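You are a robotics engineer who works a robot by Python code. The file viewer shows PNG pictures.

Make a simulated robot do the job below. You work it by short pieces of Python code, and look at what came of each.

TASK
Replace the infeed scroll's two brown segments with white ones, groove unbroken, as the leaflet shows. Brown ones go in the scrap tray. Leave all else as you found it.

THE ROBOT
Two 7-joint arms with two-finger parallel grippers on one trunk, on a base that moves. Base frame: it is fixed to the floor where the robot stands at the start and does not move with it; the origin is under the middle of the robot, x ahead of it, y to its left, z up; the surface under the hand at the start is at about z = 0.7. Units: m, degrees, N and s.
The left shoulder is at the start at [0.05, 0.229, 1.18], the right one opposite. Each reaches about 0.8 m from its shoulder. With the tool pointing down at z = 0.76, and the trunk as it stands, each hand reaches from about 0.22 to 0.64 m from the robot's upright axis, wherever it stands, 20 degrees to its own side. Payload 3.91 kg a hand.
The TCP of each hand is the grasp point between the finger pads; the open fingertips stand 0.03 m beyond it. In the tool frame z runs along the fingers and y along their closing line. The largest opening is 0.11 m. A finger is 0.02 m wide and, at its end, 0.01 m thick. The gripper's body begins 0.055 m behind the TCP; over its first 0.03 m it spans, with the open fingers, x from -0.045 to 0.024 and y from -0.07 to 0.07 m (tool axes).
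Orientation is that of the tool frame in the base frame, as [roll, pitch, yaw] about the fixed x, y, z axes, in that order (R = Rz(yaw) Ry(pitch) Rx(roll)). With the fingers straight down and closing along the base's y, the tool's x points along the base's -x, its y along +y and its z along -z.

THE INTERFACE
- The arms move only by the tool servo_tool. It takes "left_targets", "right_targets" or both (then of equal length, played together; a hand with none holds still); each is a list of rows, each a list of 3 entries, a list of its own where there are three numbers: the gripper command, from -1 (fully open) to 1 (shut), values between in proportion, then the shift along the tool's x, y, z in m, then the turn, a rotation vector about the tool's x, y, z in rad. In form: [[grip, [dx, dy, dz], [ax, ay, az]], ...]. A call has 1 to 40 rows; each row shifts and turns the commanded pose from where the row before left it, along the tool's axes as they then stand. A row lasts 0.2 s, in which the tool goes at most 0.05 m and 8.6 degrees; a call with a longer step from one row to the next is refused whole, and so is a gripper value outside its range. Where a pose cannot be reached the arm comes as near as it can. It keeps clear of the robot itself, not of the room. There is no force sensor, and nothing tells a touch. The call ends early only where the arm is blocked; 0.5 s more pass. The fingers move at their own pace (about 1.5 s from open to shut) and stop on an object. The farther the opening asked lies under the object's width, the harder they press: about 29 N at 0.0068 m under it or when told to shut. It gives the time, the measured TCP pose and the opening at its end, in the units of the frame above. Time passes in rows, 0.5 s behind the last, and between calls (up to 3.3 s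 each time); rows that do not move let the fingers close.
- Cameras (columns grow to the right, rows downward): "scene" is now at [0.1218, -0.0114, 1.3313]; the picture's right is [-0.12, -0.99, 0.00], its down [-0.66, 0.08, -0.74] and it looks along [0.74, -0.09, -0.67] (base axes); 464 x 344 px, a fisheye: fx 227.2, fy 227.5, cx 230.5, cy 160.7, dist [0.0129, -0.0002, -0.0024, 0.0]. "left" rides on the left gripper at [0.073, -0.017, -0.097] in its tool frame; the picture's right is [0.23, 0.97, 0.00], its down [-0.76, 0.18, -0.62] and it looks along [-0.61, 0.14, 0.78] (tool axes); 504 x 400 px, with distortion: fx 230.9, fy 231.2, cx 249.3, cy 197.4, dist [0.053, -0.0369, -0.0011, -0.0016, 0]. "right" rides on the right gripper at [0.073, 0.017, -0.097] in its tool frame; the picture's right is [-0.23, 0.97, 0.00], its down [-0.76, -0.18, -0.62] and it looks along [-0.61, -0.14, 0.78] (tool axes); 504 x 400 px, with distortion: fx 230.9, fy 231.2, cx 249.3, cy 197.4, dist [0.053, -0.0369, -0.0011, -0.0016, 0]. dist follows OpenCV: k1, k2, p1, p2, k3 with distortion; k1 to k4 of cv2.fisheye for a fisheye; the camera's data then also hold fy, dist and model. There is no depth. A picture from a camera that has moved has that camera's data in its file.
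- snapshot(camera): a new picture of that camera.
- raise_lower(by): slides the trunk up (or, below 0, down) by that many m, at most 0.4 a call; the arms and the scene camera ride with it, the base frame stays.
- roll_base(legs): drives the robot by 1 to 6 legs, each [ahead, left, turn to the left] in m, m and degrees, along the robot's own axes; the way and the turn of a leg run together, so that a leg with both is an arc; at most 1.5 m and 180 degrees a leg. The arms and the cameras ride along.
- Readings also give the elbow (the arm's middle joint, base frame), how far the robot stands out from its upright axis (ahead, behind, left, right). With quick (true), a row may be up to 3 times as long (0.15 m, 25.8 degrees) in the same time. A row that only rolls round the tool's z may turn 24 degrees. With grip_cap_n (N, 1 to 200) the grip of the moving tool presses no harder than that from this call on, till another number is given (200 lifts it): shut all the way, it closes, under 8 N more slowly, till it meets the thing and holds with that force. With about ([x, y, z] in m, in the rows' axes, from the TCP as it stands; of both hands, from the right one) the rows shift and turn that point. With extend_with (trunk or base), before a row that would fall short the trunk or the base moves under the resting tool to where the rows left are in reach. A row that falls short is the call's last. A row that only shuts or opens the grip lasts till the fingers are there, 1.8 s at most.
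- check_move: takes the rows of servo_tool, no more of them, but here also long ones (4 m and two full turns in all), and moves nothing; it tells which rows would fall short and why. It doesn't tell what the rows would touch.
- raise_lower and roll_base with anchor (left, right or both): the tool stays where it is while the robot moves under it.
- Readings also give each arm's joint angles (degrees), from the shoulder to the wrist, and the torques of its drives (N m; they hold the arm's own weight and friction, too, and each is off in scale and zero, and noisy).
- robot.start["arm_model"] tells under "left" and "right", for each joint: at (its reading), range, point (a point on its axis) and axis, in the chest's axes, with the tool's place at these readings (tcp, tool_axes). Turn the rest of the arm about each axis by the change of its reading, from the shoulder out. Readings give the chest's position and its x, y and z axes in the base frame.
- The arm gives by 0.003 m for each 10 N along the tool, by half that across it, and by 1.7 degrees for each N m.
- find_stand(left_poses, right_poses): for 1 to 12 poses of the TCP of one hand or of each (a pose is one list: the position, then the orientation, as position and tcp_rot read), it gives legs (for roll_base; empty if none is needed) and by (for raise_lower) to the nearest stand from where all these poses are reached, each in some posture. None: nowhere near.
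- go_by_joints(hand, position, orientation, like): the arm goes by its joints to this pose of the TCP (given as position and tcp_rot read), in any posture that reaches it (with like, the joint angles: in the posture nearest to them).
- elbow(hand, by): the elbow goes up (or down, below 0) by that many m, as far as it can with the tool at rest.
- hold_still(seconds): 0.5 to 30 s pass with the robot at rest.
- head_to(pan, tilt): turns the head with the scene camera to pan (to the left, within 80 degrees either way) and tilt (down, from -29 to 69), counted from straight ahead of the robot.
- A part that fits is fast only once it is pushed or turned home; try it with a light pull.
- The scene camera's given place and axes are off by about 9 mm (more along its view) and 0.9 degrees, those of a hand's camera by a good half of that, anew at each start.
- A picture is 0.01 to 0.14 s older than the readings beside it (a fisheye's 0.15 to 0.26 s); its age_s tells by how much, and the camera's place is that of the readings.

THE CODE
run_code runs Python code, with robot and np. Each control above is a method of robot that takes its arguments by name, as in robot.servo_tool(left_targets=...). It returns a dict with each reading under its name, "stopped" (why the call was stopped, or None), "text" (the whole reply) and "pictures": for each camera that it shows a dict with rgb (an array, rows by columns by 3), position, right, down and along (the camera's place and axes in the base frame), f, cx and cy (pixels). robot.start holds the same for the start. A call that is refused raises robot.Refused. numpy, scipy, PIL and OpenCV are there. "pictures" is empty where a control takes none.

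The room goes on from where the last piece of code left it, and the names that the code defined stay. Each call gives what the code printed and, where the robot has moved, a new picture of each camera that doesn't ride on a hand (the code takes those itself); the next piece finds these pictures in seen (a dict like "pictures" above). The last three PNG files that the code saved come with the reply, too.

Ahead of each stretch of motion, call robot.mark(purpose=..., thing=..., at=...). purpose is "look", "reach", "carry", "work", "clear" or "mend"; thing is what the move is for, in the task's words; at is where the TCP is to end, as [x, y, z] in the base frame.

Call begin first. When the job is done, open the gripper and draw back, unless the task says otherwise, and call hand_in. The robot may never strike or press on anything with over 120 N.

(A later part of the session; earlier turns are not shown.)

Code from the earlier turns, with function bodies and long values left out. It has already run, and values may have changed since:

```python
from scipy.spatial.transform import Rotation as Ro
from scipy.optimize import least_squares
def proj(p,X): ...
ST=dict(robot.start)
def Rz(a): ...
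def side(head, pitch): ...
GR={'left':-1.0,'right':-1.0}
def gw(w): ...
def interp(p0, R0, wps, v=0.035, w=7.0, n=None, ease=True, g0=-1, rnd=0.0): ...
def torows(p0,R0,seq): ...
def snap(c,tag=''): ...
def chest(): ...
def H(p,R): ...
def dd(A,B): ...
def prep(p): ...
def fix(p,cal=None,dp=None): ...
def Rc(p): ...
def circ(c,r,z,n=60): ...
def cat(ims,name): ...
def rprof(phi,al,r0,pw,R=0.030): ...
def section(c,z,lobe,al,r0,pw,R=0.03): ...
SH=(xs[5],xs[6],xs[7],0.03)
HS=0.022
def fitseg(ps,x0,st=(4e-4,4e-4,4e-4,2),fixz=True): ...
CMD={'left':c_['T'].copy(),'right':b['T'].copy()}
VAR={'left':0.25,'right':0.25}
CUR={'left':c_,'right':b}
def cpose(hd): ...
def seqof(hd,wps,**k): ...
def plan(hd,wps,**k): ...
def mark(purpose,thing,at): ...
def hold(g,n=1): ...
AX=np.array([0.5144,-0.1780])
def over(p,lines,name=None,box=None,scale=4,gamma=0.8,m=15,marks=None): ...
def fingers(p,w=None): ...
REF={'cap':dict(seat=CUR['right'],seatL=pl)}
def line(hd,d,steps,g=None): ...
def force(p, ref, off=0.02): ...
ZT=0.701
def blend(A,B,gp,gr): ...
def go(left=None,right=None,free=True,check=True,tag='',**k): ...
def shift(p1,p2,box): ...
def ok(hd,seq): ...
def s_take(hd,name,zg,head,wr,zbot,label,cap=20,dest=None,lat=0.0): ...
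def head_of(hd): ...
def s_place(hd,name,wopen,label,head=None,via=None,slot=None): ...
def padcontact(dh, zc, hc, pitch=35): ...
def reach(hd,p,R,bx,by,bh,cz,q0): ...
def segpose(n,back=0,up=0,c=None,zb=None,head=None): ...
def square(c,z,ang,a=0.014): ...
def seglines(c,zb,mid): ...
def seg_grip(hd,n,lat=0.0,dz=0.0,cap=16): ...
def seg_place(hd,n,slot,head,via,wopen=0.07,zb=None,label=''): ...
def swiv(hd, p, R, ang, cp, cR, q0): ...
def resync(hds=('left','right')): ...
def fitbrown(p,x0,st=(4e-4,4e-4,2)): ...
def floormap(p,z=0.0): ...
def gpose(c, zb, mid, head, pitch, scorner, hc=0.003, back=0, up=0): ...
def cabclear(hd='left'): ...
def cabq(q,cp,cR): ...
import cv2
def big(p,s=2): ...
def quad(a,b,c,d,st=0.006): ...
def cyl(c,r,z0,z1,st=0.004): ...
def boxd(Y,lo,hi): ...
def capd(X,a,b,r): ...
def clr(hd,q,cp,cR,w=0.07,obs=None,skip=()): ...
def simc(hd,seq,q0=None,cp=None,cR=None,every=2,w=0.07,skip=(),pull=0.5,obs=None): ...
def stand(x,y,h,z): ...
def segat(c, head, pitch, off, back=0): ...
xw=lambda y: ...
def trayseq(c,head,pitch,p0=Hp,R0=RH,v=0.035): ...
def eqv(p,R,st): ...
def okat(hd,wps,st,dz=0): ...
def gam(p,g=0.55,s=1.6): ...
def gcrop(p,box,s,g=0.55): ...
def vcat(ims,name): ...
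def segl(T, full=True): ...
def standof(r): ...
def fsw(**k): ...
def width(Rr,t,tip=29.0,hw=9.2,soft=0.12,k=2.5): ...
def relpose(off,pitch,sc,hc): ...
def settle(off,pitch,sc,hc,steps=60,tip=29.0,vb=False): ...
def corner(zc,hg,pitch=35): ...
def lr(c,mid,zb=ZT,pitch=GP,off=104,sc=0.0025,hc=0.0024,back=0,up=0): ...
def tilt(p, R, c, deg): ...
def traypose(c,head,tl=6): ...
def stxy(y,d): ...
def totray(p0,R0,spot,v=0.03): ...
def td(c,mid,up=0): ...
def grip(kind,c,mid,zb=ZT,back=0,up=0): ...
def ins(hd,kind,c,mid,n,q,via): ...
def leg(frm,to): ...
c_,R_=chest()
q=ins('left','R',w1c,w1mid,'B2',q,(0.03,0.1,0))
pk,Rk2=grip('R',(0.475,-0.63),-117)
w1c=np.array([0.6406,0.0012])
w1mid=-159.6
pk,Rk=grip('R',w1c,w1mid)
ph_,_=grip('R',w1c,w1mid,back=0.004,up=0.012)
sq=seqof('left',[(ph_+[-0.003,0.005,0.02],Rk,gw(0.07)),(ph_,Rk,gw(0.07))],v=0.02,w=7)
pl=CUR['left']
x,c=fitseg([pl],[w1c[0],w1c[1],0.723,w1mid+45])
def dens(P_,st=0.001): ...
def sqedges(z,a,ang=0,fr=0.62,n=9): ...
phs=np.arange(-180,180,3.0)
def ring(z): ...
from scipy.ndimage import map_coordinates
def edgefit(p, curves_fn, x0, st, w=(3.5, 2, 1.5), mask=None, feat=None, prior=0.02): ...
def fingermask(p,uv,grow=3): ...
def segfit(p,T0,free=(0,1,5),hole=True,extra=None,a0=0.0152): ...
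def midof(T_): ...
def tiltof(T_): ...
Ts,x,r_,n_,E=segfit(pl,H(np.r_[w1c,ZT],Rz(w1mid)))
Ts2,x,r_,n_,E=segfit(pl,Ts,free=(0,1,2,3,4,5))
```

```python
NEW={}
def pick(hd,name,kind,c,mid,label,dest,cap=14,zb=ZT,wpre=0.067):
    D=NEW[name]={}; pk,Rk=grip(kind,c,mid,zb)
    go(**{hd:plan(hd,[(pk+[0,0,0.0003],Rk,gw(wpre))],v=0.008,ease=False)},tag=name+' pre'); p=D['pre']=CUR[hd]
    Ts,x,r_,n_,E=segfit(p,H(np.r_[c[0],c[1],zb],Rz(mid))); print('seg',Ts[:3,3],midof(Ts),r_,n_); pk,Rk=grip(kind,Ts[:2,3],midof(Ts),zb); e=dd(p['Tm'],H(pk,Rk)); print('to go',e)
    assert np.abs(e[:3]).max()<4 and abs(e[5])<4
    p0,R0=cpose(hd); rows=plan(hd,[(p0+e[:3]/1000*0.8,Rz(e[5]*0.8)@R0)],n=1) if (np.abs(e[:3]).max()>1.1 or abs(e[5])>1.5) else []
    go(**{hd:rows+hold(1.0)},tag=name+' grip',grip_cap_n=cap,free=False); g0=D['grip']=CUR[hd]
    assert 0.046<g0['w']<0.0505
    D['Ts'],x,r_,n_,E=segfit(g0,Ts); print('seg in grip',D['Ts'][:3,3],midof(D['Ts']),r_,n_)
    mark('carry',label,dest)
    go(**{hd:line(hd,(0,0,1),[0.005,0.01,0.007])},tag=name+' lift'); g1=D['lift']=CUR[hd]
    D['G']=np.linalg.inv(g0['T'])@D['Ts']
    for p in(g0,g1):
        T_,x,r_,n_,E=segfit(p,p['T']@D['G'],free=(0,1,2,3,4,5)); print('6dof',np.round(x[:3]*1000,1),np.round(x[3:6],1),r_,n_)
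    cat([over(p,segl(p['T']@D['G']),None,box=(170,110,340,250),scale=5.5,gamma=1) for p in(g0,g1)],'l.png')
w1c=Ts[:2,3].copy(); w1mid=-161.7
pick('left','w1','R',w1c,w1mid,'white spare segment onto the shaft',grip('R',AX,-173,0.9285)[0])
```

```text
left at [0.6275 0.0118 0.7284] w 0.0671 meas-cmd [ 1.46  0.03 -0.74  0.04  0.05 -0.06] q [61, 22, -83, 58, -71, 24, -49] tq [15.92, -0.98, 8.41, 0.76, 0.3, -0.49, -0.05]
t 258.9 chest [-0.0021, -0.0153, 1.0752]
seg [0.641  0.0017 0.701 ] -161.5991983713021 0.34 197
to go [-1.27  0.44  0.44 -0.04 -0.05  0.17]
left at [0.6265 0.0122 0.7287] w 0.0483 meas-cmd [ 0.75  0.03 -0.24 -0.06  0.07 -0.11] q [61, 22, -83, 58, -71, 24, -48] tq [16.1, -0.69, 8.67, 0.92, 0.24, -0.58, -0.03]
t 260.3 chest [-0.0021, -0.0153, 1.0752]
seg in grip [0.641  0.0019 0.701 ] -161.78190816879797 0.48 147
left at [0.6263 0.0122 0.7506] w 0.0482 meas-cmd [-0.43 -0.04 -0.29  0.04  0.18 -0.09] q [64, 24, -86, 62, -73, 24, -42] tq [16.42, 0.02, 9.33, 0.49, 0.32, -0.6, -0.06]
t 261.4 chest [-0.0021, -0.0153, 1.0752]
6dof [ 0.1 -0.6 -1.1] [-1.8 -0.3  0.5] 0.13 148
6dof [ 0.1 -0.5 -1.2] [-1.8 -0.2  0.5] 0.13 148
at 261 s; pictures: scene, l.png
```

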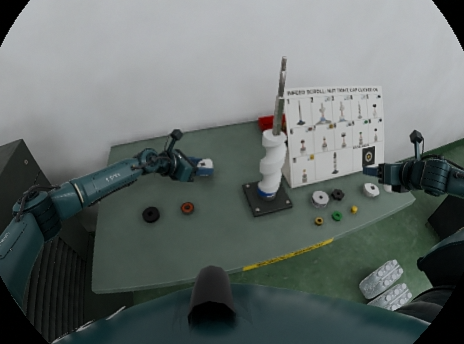

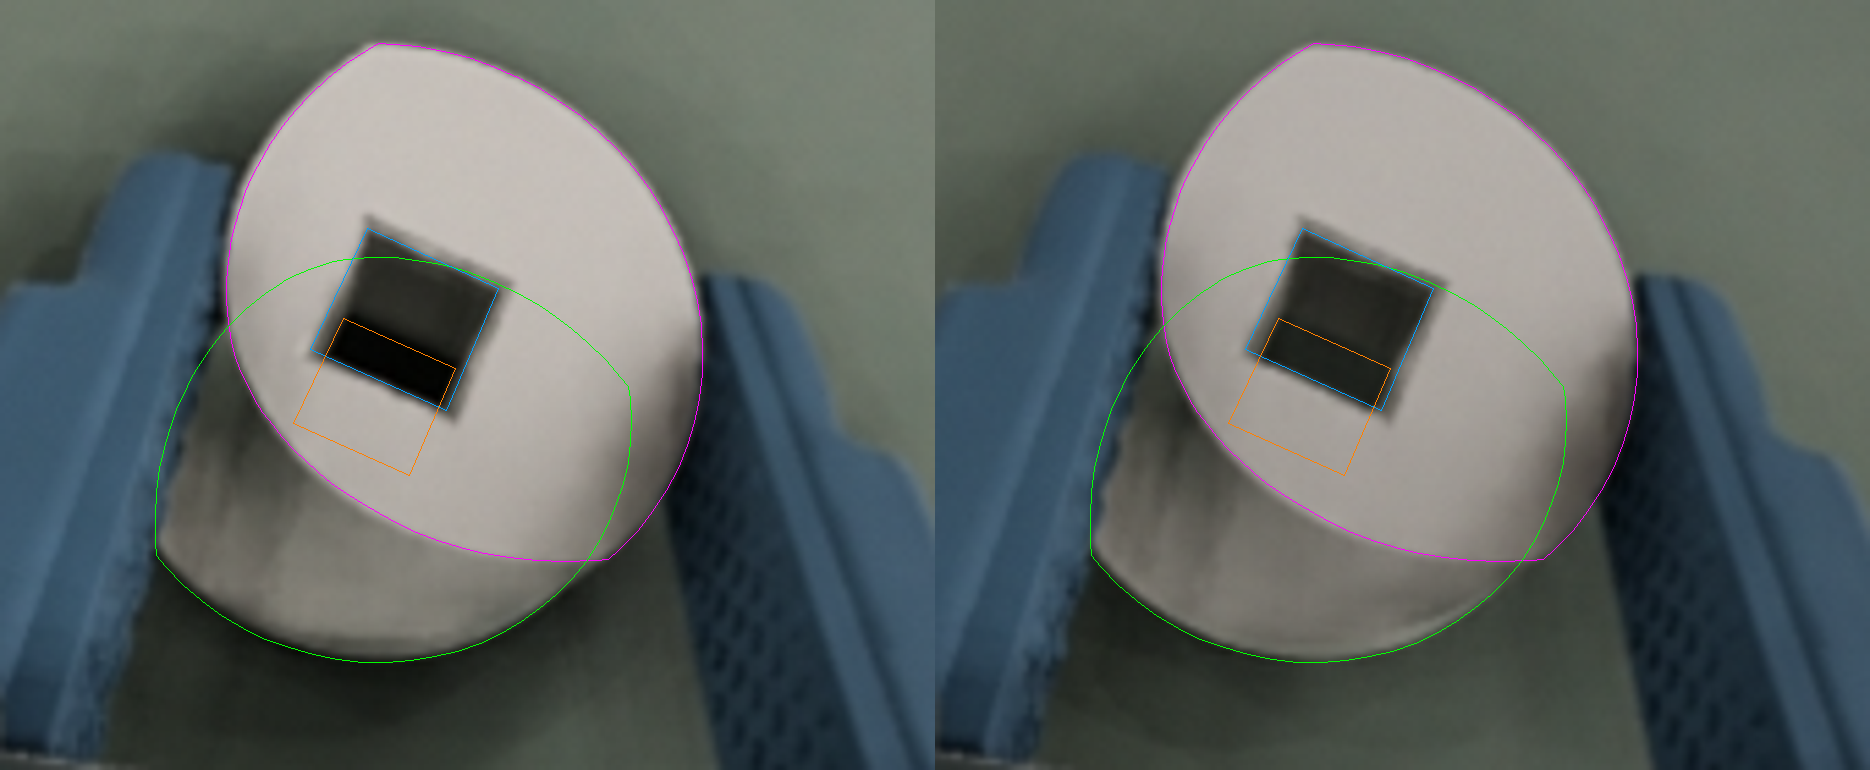

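```python
def handfor(G,c,zb,mid,back=0.0):
    T_=H(np.r_[c[0],c[1],zb],Rz(mid))@np.linalg.inv(G); R=T_[:3,:3]; u=np.r_[R[:2,2]/np.linalg.norm(R[:2,2]),0]; return T_[:3,3]-u*back,R
G=NEW['w1']['G']; pt,Rt=handfor(G,AX,1.118,-173,0.052); p0,R0=cpose('left')
wps=[(p0+[-0.004,0,0.04],R0),(handfor(G,AX,1.07,-173,0.095)[0]+[0.015,0,0],Rt),(pt,Rt)]
sq=seqof('left',wps,v=0.03,rnd=1.5); simc('left',sq,every=4,w=0.05)
go(left=torows(*cpose('left'),sq),tag='w1 near'); pl=NEW['w1']['near']=CUR['left']; print(ST['left_elbow'],cabclear())
T_,x,r_,n_,E=segfit(pl,pl['T']@G,free=(0,1,2,3,4,5)); print('6dof',np.round(x[:3]*1000,1),np.round(x[3:6],1),r_,n_)
SL=[circ(AX,0.004,1.110),circ(AX,0.0057,1.081),square(AX,1.022,7,0.013),np.r_[section(AX,0.9285,142,*SH),section(AX,0.9285,142,*SH)[:1]]]
over(pl,SL+segl(pl['T']@G)[:1],'l.png',box=(170,30,340,250),scale=5.5,gamma=1)
```

```text
0 [0.625 0.012 0.765] [66, 26, -87, 66, -75, 24, -38] err 0.0 el [0.32 0.32 0.96]
4 [ 0.588 -0.01   0.867] [80, 32, -93, 85, -87, 27, -13] err 0.0 el [0.32 0.35 1.03]
8 [ 0.543 -0.039  0.966] [90, 33, -90, 96, -89, 35, -1] err 0.0 el [0.32 0.36 1.08]
12 [ 0.499 -0.068  1.066] [100, 31, -85, 100, -84, 44, 5] err 0.0 el [0.33 0.35 1.12]
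16 [ 0.484 -0.117  1.145] [108, 21, -80, 91, -79, 51, 7] err 0.0 el [0.33 0.3  1.17]
worst {'scroll': (0.071, 'fing', 8), 'shaft': (0.043, 'fing', 16), 'leaflet': (0.203, 'fing', 4), 'tray': (0.264, 'fing', 0), 'cab': (0.039, 'upper', 4), 'wall': (0.227, 'fing', 0), 'table': (0.058, 'body', 0)}
left at [ 0.4848 -0.1156  1.1473] w 0.0482 meas-cmd [ 0.57  1.14  2.    0.03 -0.02  0.18] q [111, 21, -84, 91, -76, 48, 7] tq [14.19, 0.69, 10.23, -2.13, -0.12, -1.0, 0.0]
t 265.2 chest [-0.0022, -0.0148, 1.0768]
[0.3274, 0.3034, 1.1836] 0.221
6dof [ 0.  -0.6 -1.4] [-1.8  0.1 -0.1] 0.14 126
at 265 s; pictures: scene, l.png
```

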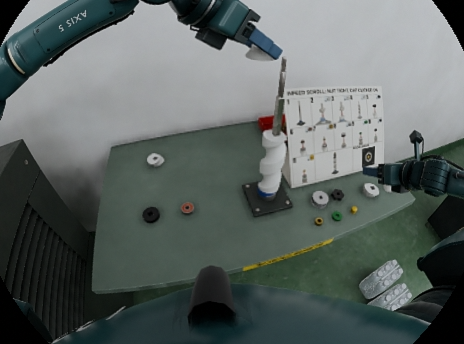

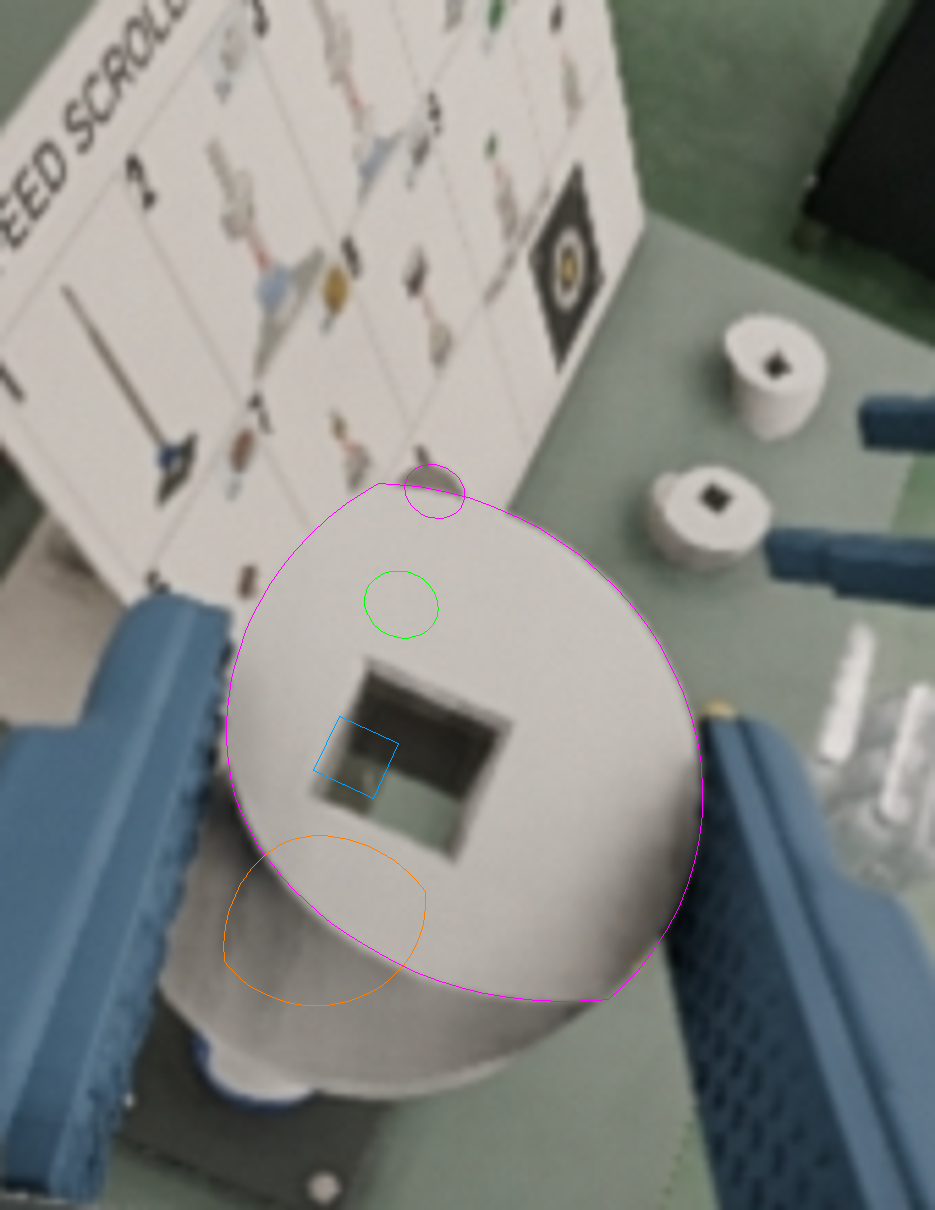

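```python
def segnow(hd,G,p=None):
    p=CUR[hd] if p is None else p; T_=blend(CMD[hd],p['Tm'],0.6,0.4)@G; print('segment at',np.round(T_[:3,3],4),'off axis mm',np.round((T_[:2,3]-AX)*1000,1),'mid %.1f'%midof(T_),'tilt',np.round(tiltof(T_),1)); return T_
pt,Rt=handfor(G,AX,1.116,-173)
go(left=plan('left',[(pt+[0,0,0.003],Rt),(pt,Rt)],v=0.02,n=4),tag='w1 over'); pl=NEW['w1']['over']=CUR['left']; segnow('left',G)
ps=prep(snap('scene'))
cat([over(pl,SL+segl(pl['T']@G),None,box=(170,110,340,260),scale=5.5,gamma=1),over(ps,SL[:2]+segl(pl['T']@G)[:2],None,box=(245,20,325,100),scale=10,gamma=0.8)],'l.png')
```

```text
left at [ 0.5031 -0.1652  1.1428] w 0.0482 meas-cmd [ 0.16 -0.09 -1.14  0.02  0.02  0.16] q [110, 12, -84, 80, -76, 47, 5] tq [14.56, 1.22, 10.0, -1.69, -0.09, -1.06, -0.01]
t 266.3 chest [-0.0022, -0.0149, 1.0768]
segment at [ 0.5145 -0.1781  1.115 ] off axis mm [ 0.1 -0.1] mid -172.9 tilt [ 0. -0.]
at 266 s; pictures: scene, l.png
```

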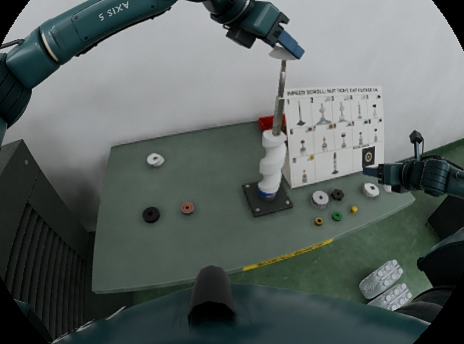

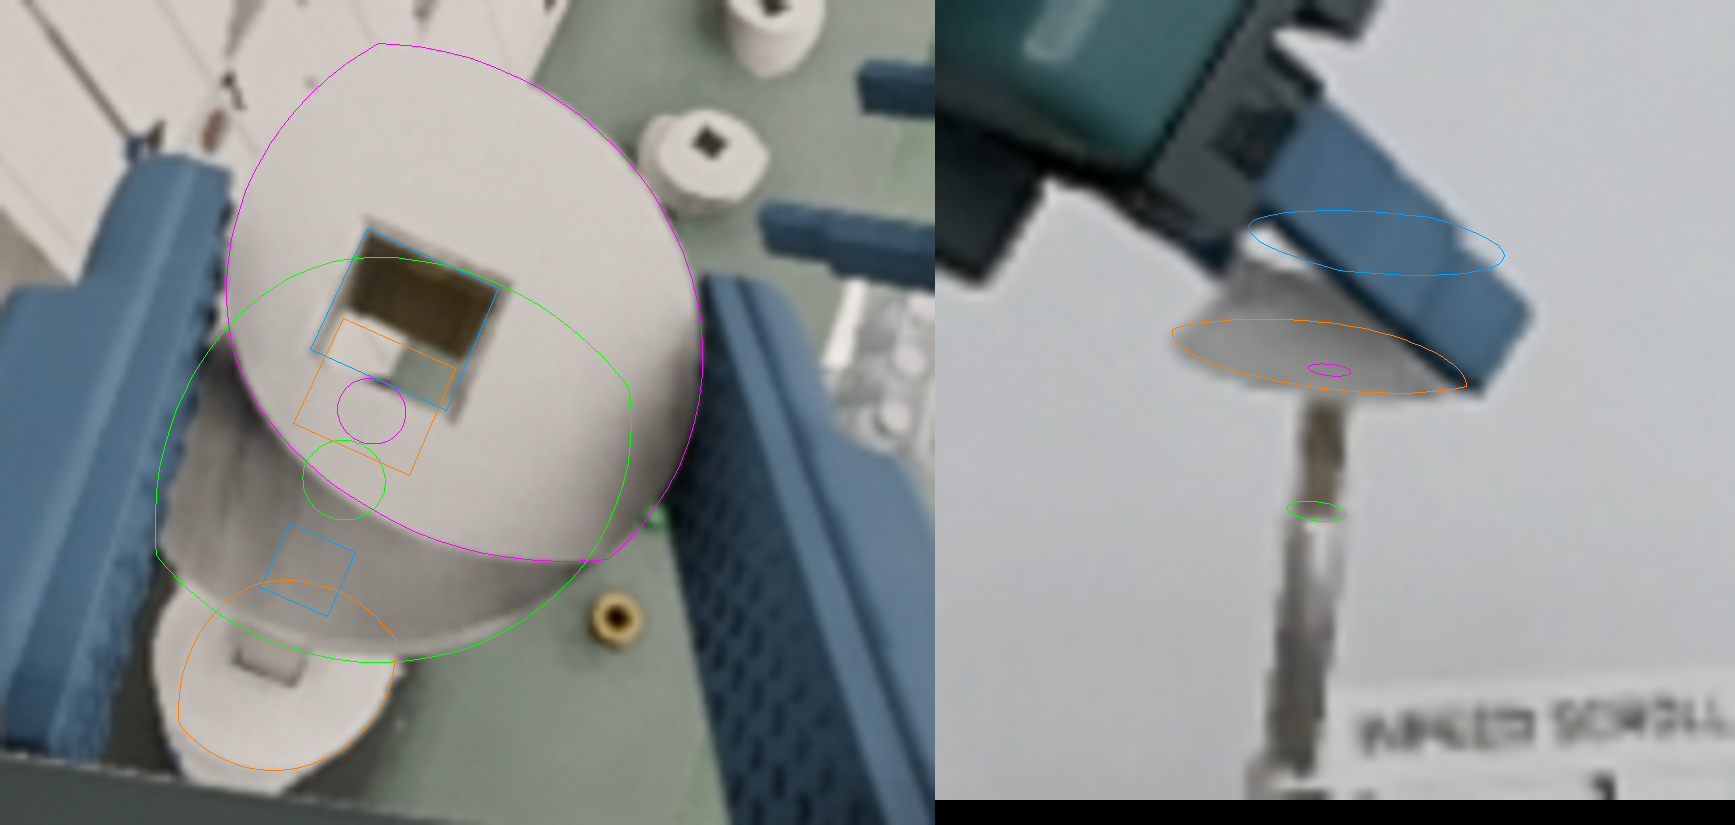

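```python
go(left=line('left',(0,0,-1),[0.005,0.008,0.012,0.016,0.016,0.014,0.008]),tag='w1 round'); pl=NEW['w1']['round']=CUR['left']; T_=segnow('left',G); print('force',force(pl,NEW['w1']['over']))
over(pl,segl(pl['T']@G)+[circ(AX,0.0057,T_[2,3]+HS),circ(AX,0.0057,1.081),circ(AX,0.004,1.110)],'l.png',box=(170,100,340,250),scale=7,gamma=1)
```

```text
left at [ 0.502  -0.1658  1.064 ] w 0.0482 meas-cmd [-1.16 -0.66  0.2  -0.03 -0.1  -0.19] q [105, 14, -91, 87, -83, 38, 9] tq [15.45, -1.17, 10.62, -1.15, 0.1, -1.07, 0.02]
t 268.3 chest [-0.0015, -0.0161, 1.0741]
segment at [ 0.5134 -0.1787  1.0365] off axis mm [-1.  -0.7] mid -173.1 tilt [-0.  0.]
force [-1.5 -0.9 -0.3]
at 268 s; pictures: scene, l.png
```

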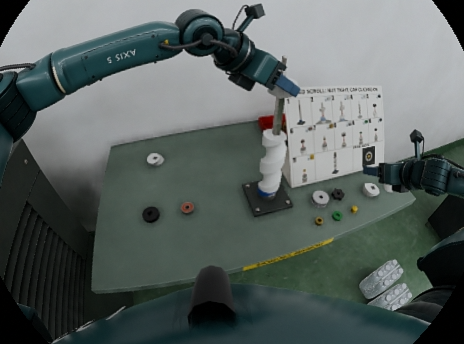

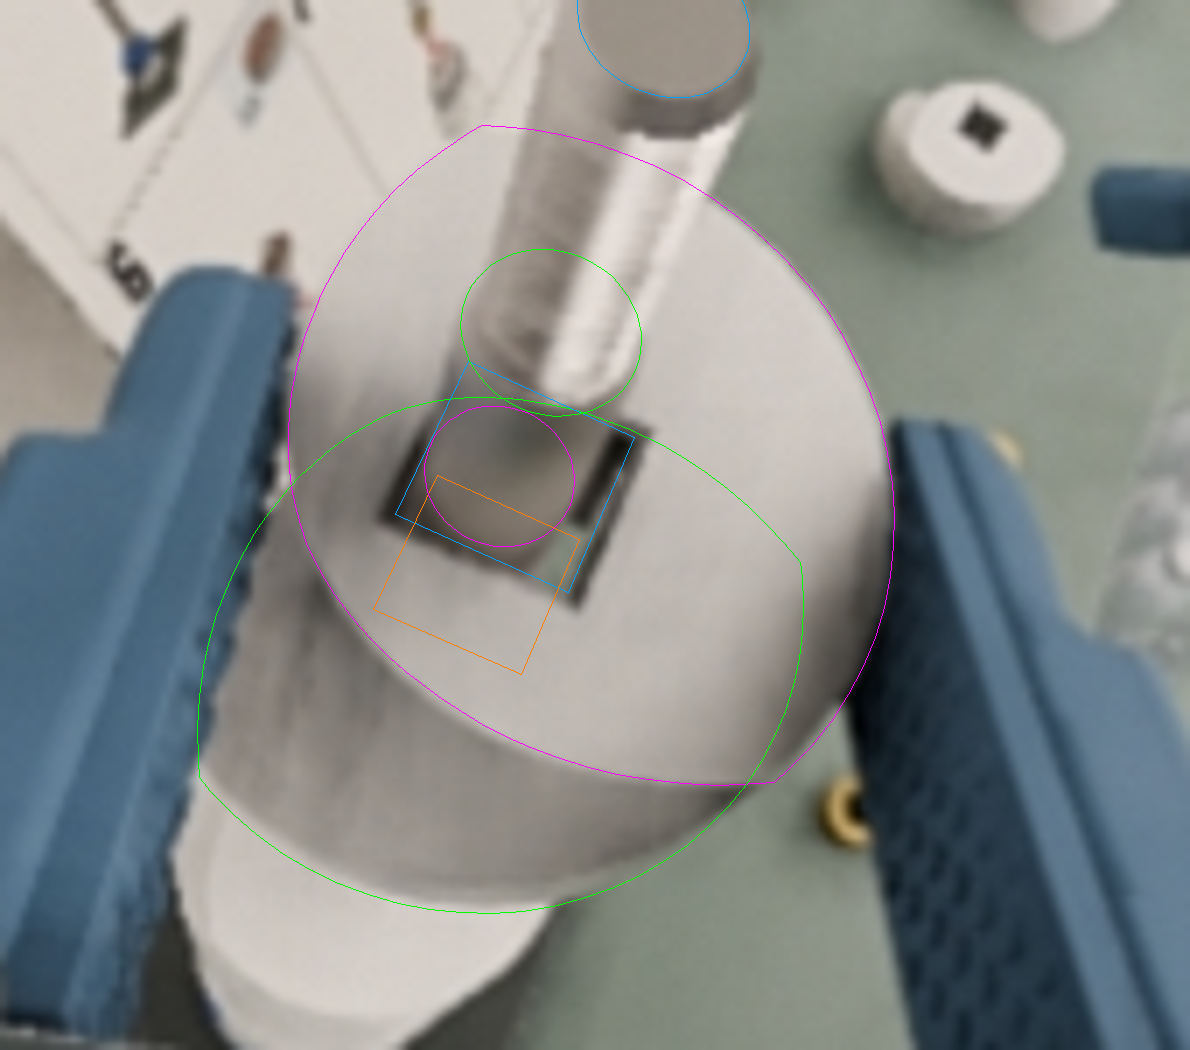

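```python
def down(hd,G,steps,mid,gain=1.0):
    T_=segnow(hd,G); p0,R0=cpose(hd); d=np.r_[(AX-T_[:2,3])*gain,0]; a_=((mid-midof(T_)+180)%360-180)*gain
    M=Rz(a_); c=T_[:3,3]; p1=c+d+M@(p0-c); z=0; sq=[]
    for s in steps: z+=s; sq.append((p1-[0,0,z],M@R0,GR[hd]))
    return torows(p0,R0,sq)
go(left=down('left',G,[0.005,0.005,0.004,0.004,0.005,0.007],-173),tag='w1 square'); pl=NEW['w1']['square']=CUR['left']; T_=segnow('left',G); print('force',force(pl,NEW['w1']['round']))
T2_,x,r_,n_,E=segfit(pl,pl['T']@G,free=(0,1,2,3,4,5),hole=False); print('6dof',np.round(x[:3]*1000,1),np.round(x[3:6],1),r_,n_)
over(pl,segl(pl['T']@G)+[square(AX,1.022,7,0.013),circ(AX,0.0057,1.081)],'l.png',box=(170,100,340,250),scale=7,gamma=1)
```

```text
segment at [ 0.5134 -0.1787  1.0365] off axis mm [-1.  -0.7] mid -173.1 tilt [-0.  0.]
left at [ 0.5028 -0.1651  1.0335] w 0.0482 meas-cmd [-0.44  0.03 -0.81  0.08 -0.09 -0.32] q [102, 14, -94, 88, -86, 35, 10] tq [14.71, -1.38, 10.58, -0.89, 0.04, -1.29, 0.01]
t 269.8 chest [-0.0017, -0.0158, 1.0741]
segment at [ 0.5141 -0.1779  1.0058] off axis mm [-0.3  0.1] mid -173.1 tilt [-0. -0.]
force [ 1.2 -2.6 -0.7]
6dof [-0.4 -0.6 -1.9] [-3.6 -1.7  5.2] 0.11 95
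at 270 s; pictures: scene, l.png
```

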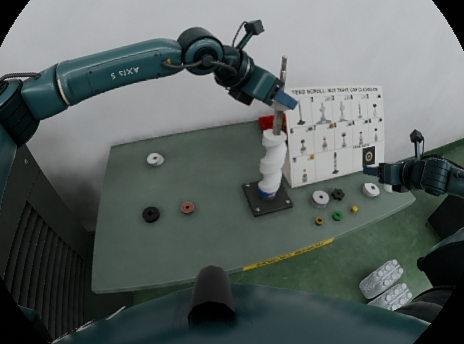

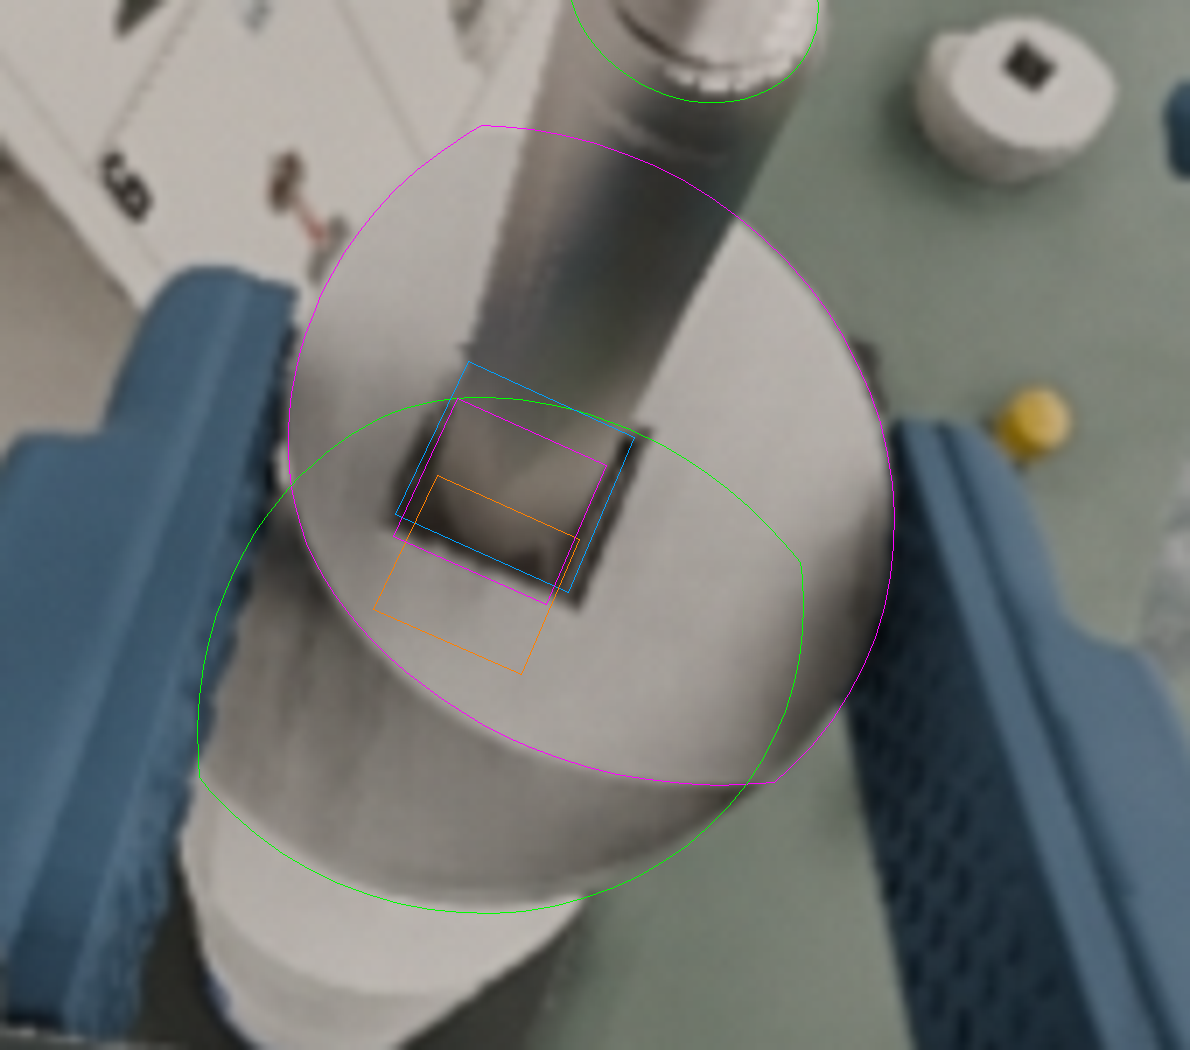

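```python
go(left=down('left',G,[0.008,0.015,0.016,0.016,0.012,0.007],-173,0.5),tag='w1 low2'); pl=NEW['w1']['low']=CUR['left']; T_=segnow('left',G); print('force',force(pl,NEW['w1']['square']))
ps=prep(snap('scene'))
cat([over(pl,segl(pl['T']@G)[:3],None,box=(170,100,340,250),scale=5.5,gamma=1),over(REF['B2']['seat'],segl(pl['T']@G)[:0]+[],None,box=(170,100,340,250),scale=5.5,gamma=1)],'l.png')
over(ps,segl(pl['T']@G)[:2]+[SL[3]],'s.png',box=(245,100,305,160),scale=14,gamma=1)
```

```text
segment at [ 0.5141 -0.1779  1.0058] off axis mm [-0.3  0.1] mid -173.1 tilt [-0. -0.]
left at [ 0.5028 -0.1653  0.9597] w 0.048 meas-cmd [-0.28 -0.31  0.34  0.04 -0.15 -0.34] q [98, 14, -100, 90, -94, 27, 14] tq [14.12, -1.89, 10.36, -0.96, -0.01, -1.11, -0.01]
t 271.5 chest [-0.0008, -0.0157, 1.0731]
segment at [ 0.5141 -0.1782  0.9323] off axis mm [-0.3 -0.2] mid -173.1 tilt [-0.1 -0. ]
force [ 0.9 -1.  -1.7]
at 271 s; pictures: scene, l.png, s.png
```

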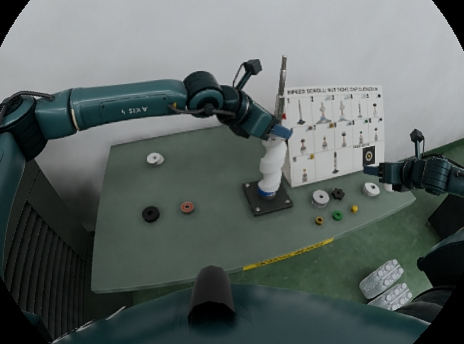

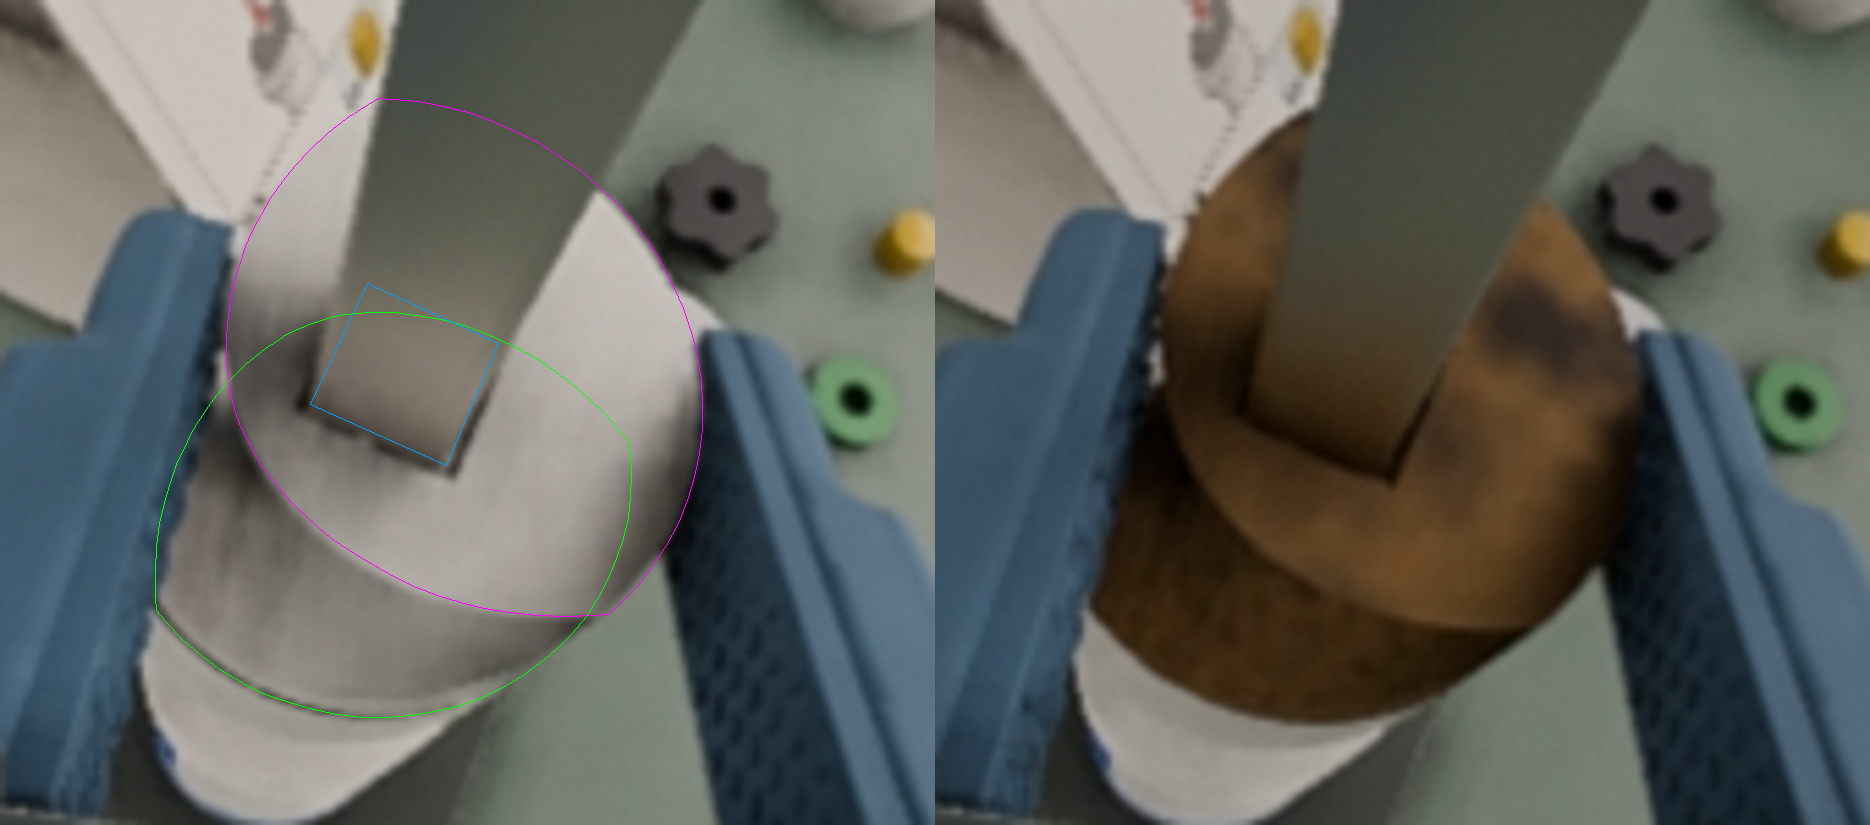

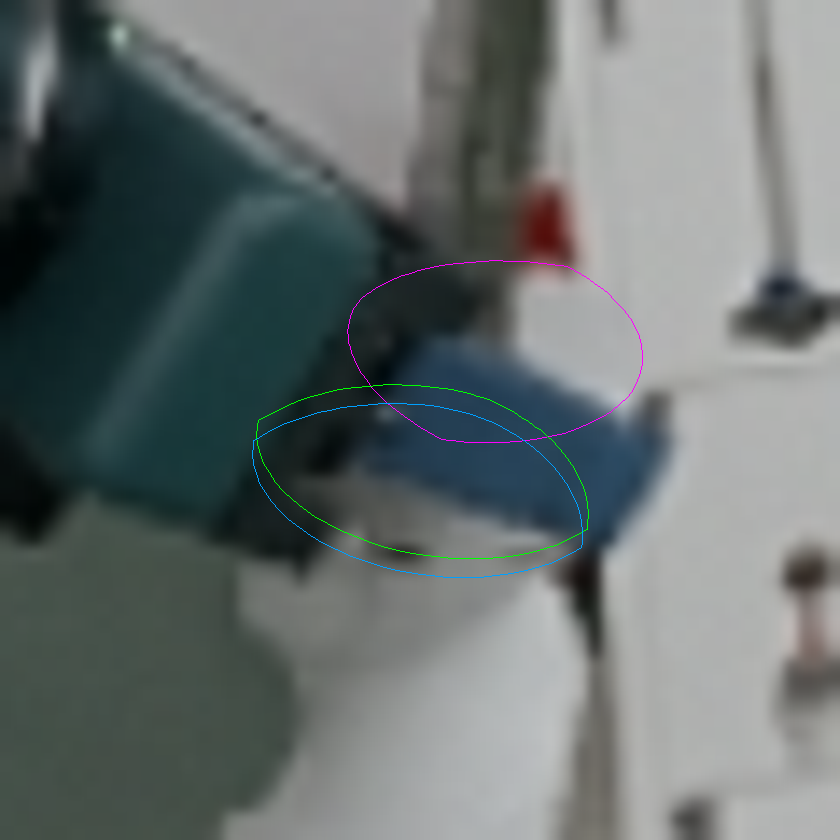

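```python
go(left=line('left',(0,0,-1),[0.002,0.0016])+hold(GR['left'])+hold(gw(0.072)),tag='w1 seat',free=False); pl=NEW['w1']['free']=CUR['left']
T_,x,r_,n_,E=segfit(pl,H(np.r_[AX,0.9285],Rz(-173)),free=(0,1,2),hole=False); print(T_[:3,3],r_,n_)
over(pl,segl(H(np.r_[AX,0.9285],Rz(-173)))[:3],'l.png',box=(160,100,350,260),scale=6,gamma=1)
c_,R_=chest()
pk,Rk2=grip('R',(0.475,-0.63),-117)
for ang in(110,130,150):
    qr,E=swiv('right',pk+[0,0,0.04],Rk2,ang,c_,R_,[110,60,-130,80,-60,-20,-20]); print('swivel',ang,np.round(qr),E)
    qr=ins('right','R',(0.475,-0.63),-117,'W2',qr,(-0.01,-0.12,0))
```

```text
left at [ 0.5028 -0.1653  0.9561] w 0.072 meas-cmd [-0.38 -0.52 -0.53 -0.01  0.13  0.09] q [97, 14, -100, 90, -96, 27, 16] tq [15.08, 0.22, 10.68, -1.28, 0.0, -0.8, -0.07]
t 272.8 chest [-0.0008, -0.0159, 1.073]
[ 0.5146 -0.1776  0.931 ] 0.28 132
swivel 110 [ 168.   96. -199.   84.   32.   -8. -121.] [ 0.0518 -0.5535  1.0318]
== W2
0 [ 0.458 -0.632  0.751] [84, 85, -126, 82, -41, -8, -39] err 0.0 el [ 0.08 -0.55  1.06]
3 [ 0.459 -0.618  0.801] [87, 92, -117, 90, 32, -9, -117] err 0.1 el [ 0.05 -0.56  1.06]
6 [ 0.467 -0.54   0.867] [83, 96, -102, 105, 56, -20, -144] err 0.0 el [ 0.03 -0.56  1.07]
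9 [ 0.475 -0.463  0.934] [86, 95, -92, 115, 65, -32, -152] err 0.0 el [ 0.03 -0.56  1.07]
12 [ 0.483 -0.385  1.   ] [92, 89, -84, 121, 73, -44, -154] err 0.0 el [ 0.07 -0.56  1.08]
15 [ 0.491 -0.308  1.067] [99, 78, -79, 120, 80, -55, -154] err 0.0 el [ 0.12 -0.55  1.09]
18 [ 0.496 -0.249  1.15 ] [109, 64, -75, 115, 82, -68, -146] err 0.0 el [ 0.18 -0.52  1.13]
21 [ 0.501 -0.19   1.103] [105, 57, -80, 120, 70, -66, -132] err 0.0 el [ 0.22 -0.5   1.12]
24 [ 0.501 -0.19   1.001] [93, 60, -86, 126, 53, -57, -124] err 0.0 el [ 0.21 -0.51  1.08]
27 [ 0.45  -0.209  1.008] [95, 69, -85, 137, 55, -59, -124] err 0.0 el [ 0.17 -0.53  1.09]
worst {'leaflet': (0.071, 'fing', 1), 'tray': (0.306, 'fing', 5), 'cab': (0.598, 'body', 24), 'wall': (0.379, 'fing', 20), 'table': (0.033, 'body', 1)}
swivel 130 [ 124.   82. -169.   84.  -48.  -11.  -26.] [ 0.0922 -0.5527  1.0839]
== W2
0 [ 0.458 -0.632  0.751] [91, 84, -134, 82, -44, -9, -34] err 0.0 el [ 0.09 -0.55  1.06]
3 [ 0.459 -0.618  0.801] [93, 92, -123, 90, 32, -9, -118] err 0.1 el [ 0.05 -0.56  1.06]
6 [ 0.467 -0.54   0.867] [89, 96, -107, 105, 56, -21, -145] err 0.0 el [ 0.03 -0.56  1.07]
9 [ 0.475 -0.463  0.934] [91, 95, -96, 115, 65, -33, -153] err 0.0 el [ 0.03 -0.56  1.07]
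12 [ 0.483 -0.385  1.   ] [96, 89, -89, 121, 73, -44, -154] err 0.0 el [ 0.07 -0.56  1.08]
15 [ 0.491 -0.308  1.067] [102, 78, -83, 120, 80, -54, -154] err 0.0 el [ 0.12 -0.55  1.09]
18 [ 0.496 -0.249  1.15 ] [112, 64, -79, 115, 83, -67, -146] err 0.0 el [ 0.18 -0.52  1.13]
21 [ 0.501 -0.19   1.103] [108, 57, -83, 120, 71, -64, -132] err 0.0 el [ 0.22 -0.5   1.13]
24 [ 0.501 -0.19   1.001] [96, 60, -89, 126, 53, -56, -123] err 0.0 el [ 0.21 -0.51  1.09]
27 [ 0.45  -0.209  1.008] [97, 70, -88, 137, 55, -58, -123] err 0.0 el [ 0.17 -0.53  1.09]
worst {'leaflet': (0.071, 'fing', 1), 'tray': (0.306, 'fing', 5), 'cab': (0.598, 'body', 24), 'wall': (0.379, 'fing', 20), 'table': (0.033, 'body', 1)}
swivel 150 [ 126.   68. -186.   84.  -61.  -22.    3.] [ 0.143  -0.5365  1.1225]
== W2
0 [ 0.458 -0.632  0.751] [91, 84, -134, 82, -44, -9, -34] err 0.0 el [ 0.09 -0.55  1.06]
3 [ 0.459 -0.618  0.801] [93, 92, -123, 90, 32, -9, -118] err 0.1 el [ 0.05 -0.56  1.06]
6 [ 0.467 -0.54   0.867] [89, 96, -107, 105, 56, -21, -145] err 0.0 el [ 0.03 -0.56  1.07]
9 [ 0.475 -0.463  0.934] [91, 95, -96, 115, 65, -33, -153] err 0.0 el [ 0.03 -0.56  1.07]
12 [ 0.483 -0.385  1.   ] [96, 89, -89, 121, 73, -44, -154] err 0.0 el [ 0.07 -0.56  1.08]
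15 [ 0.491 -0.308  1.067] [102, 78, -83, 120, 80, -54, -154] err 0.0 el [ 0.12 -0.55  1.09]
18 [ 0.496 -0.249  1.15 ] [112, 64, -79, 115, 83, -67, -146] err 0.0 el [ 0.18 -0.52  1.13]
21 [ 0.501 -0.19   1.103] [108, 57, -83, 120, 71, -64, -132] err 0.0 el [ 0.22 -0.5   1.13]
24 [ 0.501 -0.19   1.001] [96, 60, -89, 126, 53, -56, -123] err 0.0 el [ 0.21 -0.51  1.09]
27 [ 0.45  -0.209  1.008] [97, 70, -88, 137, 55, -58, -123] err 0.0 el [ 0.17 -0.53  1.09]
worst {'leaflet': (0.071, 'fing', 1), 'tray': (0.306, 'fing', 5), 'cab': (0.598, 'body', 24), 'wall': (0.379, 'fing', 20), 'table': (0.033, 'body', 1)}
at 273 s; pictures: scene, l.png
```

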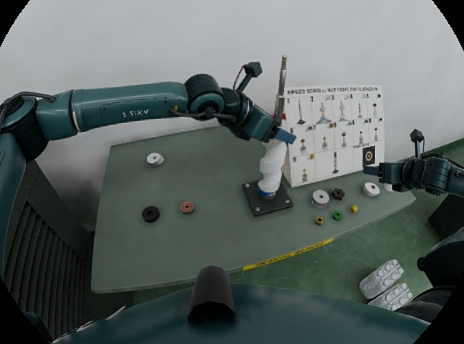

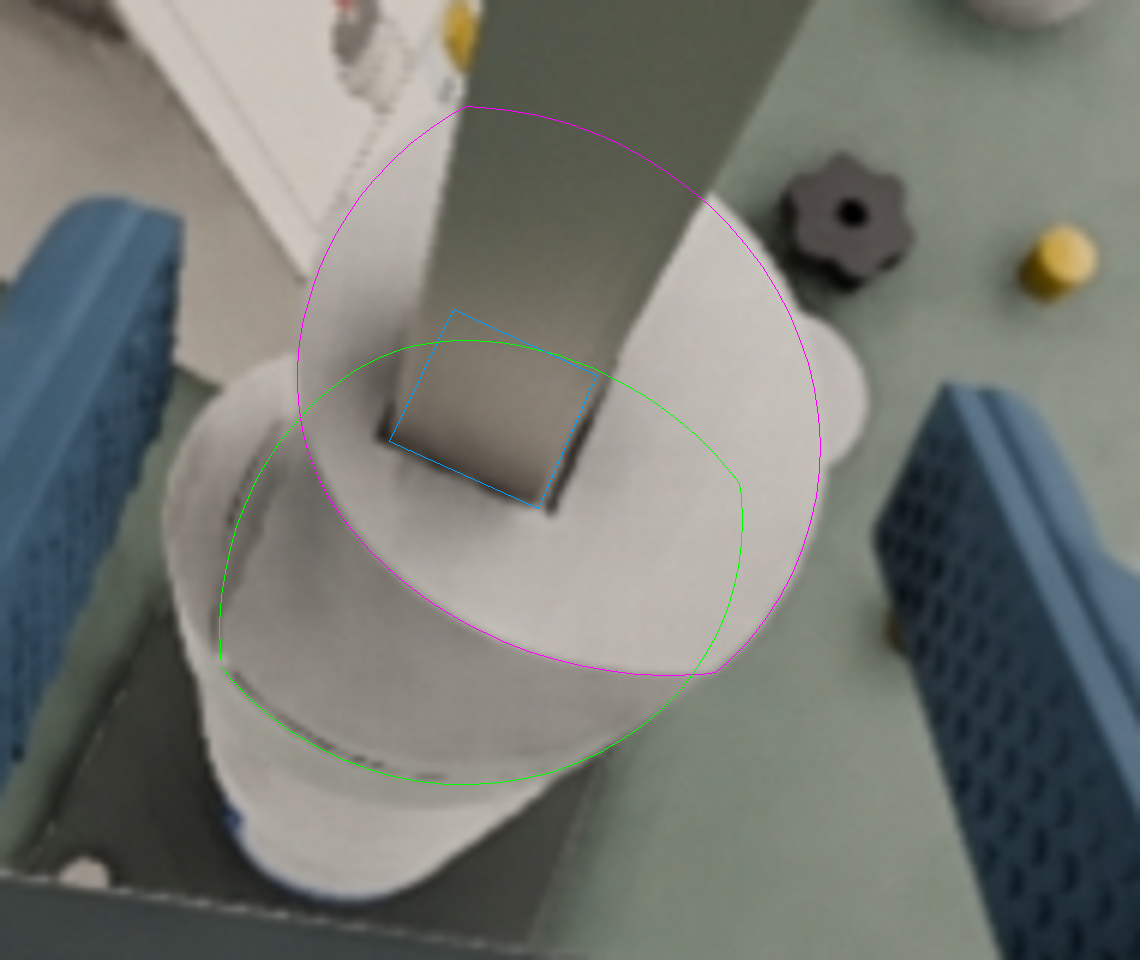

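```python
W2c=np.array([0.475,-0.63]); W2mid=-117
T_,x,r_,n_,E=segfit(REF['W2']['free'],H(np.r_[W2c,ZT],Rz(W2mid))); print('W2',T_[:3,3],midof(T_),r_,n_); W2c=T_[:2,3].copy(); W2mid=midof(T_)
T_,x,r_,n_,E=segfit(REF['W1']['free'],H(np.array([0.465,-0.535,ZT]),Rz(83))); print('W1',T_[:3,3],midof(T_),r_,n_); W1c=T_[:2,3].copy(); W1mid=midof(T_)
pk,Rk=grip('R',W2c,W2mid); ph_,_=grip('R',W2c,W2mid,back=0.008,up=0.028)
sqr=seqof('right',[(np.array([0.43,-0.57,0.81]),Rk,gw(0.07)),(ph_+[0,0,0.01],Rk),(ph_,Rk)],v=0.03,rnd=0.7); qr=simc('right',sqr,every=3); print(ok('right',sqr))
pt,Rt=grip('R',AX,-83,1.118)
for via in ([(np.array([0.48,-0.63,0.79]),side(-10,35)),(np.array([0.56,-0.55,0.92]),side(0,35)),(np.array([0.555,-0.38,1.08]),side(14,35)),(pt+[0.005,-0.06,0.003],Rt)],
            [(np.array([0.485,-0.63,0.78]),side(-10,35)),(np.array([0.575,-0.56,0.90]),side(0,35)),(np.array([0.58,-0.38,1.05]),side(14,35)),(pt+[0.01,-0.06,0.003],Rt)]):
    s2=interp(ph_,Rk,[(pk,Rk),(pk+[0,0,0.022],Rk)]+via+[(pt,Rt),(pt-[0,0,0.168],Rt)],v=0.03,rnd=1); simc('right',s2,qr,every=3,skip=('scroll','shaft'))
```

```text
W2 [ 0.4744 -0.6287  0.701 ] -115.97421380909566 0.28 199
W1 [ 0.4657 -0.5357  0.701 ] 83.28395148016443 0.25 164
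0 [ 0.416 -0.473  0.856] [46, 101, -72, 124, 29, -30, -110] err 0.0 el [ 0.02 -0.55  1.1 ]
3 [ 0.428 -0.553  0.818] [49, 98, -82, 108, 11, -19, -94] err 0.0 el [ 0.02 -0.56  1.09]
6 [ 0.448 -0.624  0.768] [49, 90, -87, 87, -16, -7, -67] err 0.0 el [ 0.06 -0.56  1.06]
7 [ 0.449 -0.63   0.756] [44, 88, -83, 84, -30, -6, -54] err 0.0 el [ 0.06 -0.55  1.05]
worst {'scroll': (0.221, 'body', 0), 'shaft': (0.244, 'body', 0), 'leaflet': (0.086, 'fing', 7), 'tray': (0.323, 'fing', 5), 'cab': (0.606, 'upper', 0), 'wall': (0.476, 'fing', 7), 'table': (0.05, 'body', 7)}
OK
0 [ 0.453 -0.63   0.742] [39, 85, -79, 81, -39, -6, -45] err 0.0 el [ 0.07 -0.55  1.04]
3 [ 0.483 -0.625  0.794] [111, 85, -146, 83, 14, -3, -94] err 0.1 el [ 0.08 -0.55  1.07]
6 [ 0.524 -0.586  0.862] [113, 84, -134, 87, 79, -14, -163] err 0.0 el [ 0.09 -0.55  1.08]
9 [ 0.558 -0.541  0.928] [111, 81, -121, 88, 85, -25, -169] err 0.0 el [ 0.11 -0.55  1.09]
12 [ 0.558 -0.477  0.989] [114, 80, -112, 97, 82, -36, -166] err 0.0 el [ 0.11 -0.55  1.09]
15 [ 0.556 -0.413  1.049] [117, 77, -106, 101, 84, -45, -163] err 0.0 el [ 0.12 -0.54  1.11]
18 [ 0.541 -0.343  1.099] [120, 72, -100, 107, 85, -53, -157] err 0.0 el [ 0.14 -0.54  1.13]
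21 [ 0.514 -0.269  1.138] [123, 66, -95, 112, 85, -59, -148] err 0.0 el [ 0.16 -0.52  1.15]
24 [ 0.502 -0.195  1.134] [122, 57, -94, 117, 79, -61, -134] err 0.0 el [ 0.2  -0.5   1.17]
27 [ 0.501 -0.19   1.051] [113, 59, -98, 124, 64, -55, -125] err 0.0 el [ 0.2  -0.5   1.14]
30 [ 0.501 -0.19   0.977] [102, 60, -101, 126, 48, -51, -118] err 0.0 el [ 0.21 -0.51  1.1 ]
worst {'leaflet': (0.073, 'fing', 1), 'tray': (0.261, 'fing', 8), 'cab': (0.596, 'body', 30), 'wall': (0.354, 'fing', 16), 'table': (0.036, 'body', 0)}
0 [ 0.453 -0.63   0.742] [39, 85, -79, 81, -39, -6, -45] err 0.0 el [ 0.07 -0.55  1.04]
3 [ 0.492 -0.623  0.789] [102, 83, -139, 81, 1, -3, -80] err 0.1 el [ 0.1  -0.55  1.07]
6 [ 0.541 -0.587  0.854] [112, 79, -138, 82, 88, -10, -169] err 0.0 el [ 0.11 -0.55  1.09]
8 [ 0.57  -0.559  0.897] [113, 76, -131, 83, 90, -17, -171] err 3.5 el [ 0.13 -0.54  1.09]
9 [ 0.575 -0.539  0.917] [115, 76, -130, 84, 90, -20, -171] err 2.2 el [ 0.13 -0.54  1.1 ]
12 [ 0.577 -0.47   0.975] [116, 76, -119, 93, 84, -31, -166] err 0.0 el [ 0.13 -0.54  1.1 ]
15 [ 0.579 -0.401  1.032] [117, 72, -111, 98, 84, -40, -162] err 0.0 el [ 0.15 -0.54  1.12]
18 [ 0.556 -0.334  1.084] [121, 69, -105, 105, 84, -49, -156] err 0.0 el [ 0.15 -0.53  1.13]
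21 [ 0.521 -0.268  1.134] [125, 65, -99, 111, 85, -57, -148] err 0.0 el [ 0.17 -0.52  1.16]
24 [ 0.502 -0.196  1.136] [124, 57, -97, 116, 80, -59, -134] err 0.0 el [ 0.2  -0.5   1.18]
27 [ 0.501 -0.19   1.052] [115, 59, -100, 124, 64, -54, -124] err 0.0 el [ 0.2  -0.5   1.14]
30 [ 0.501 -0.19   0.977] [104, 60, -103, 126, 48, -50, -117] err 0.0 el [ 0.21 -0.51  1.11]
worst {'leaflet': (0.055, 'fing', 7), 'tray': (0.241, 'fing', 8), 'cab': (0.596, 'body', 30), 'wall': (0.331, 'fing', 16), 'table': (0.036, 'body', 0)}
at 273 s; pictures: scene
```

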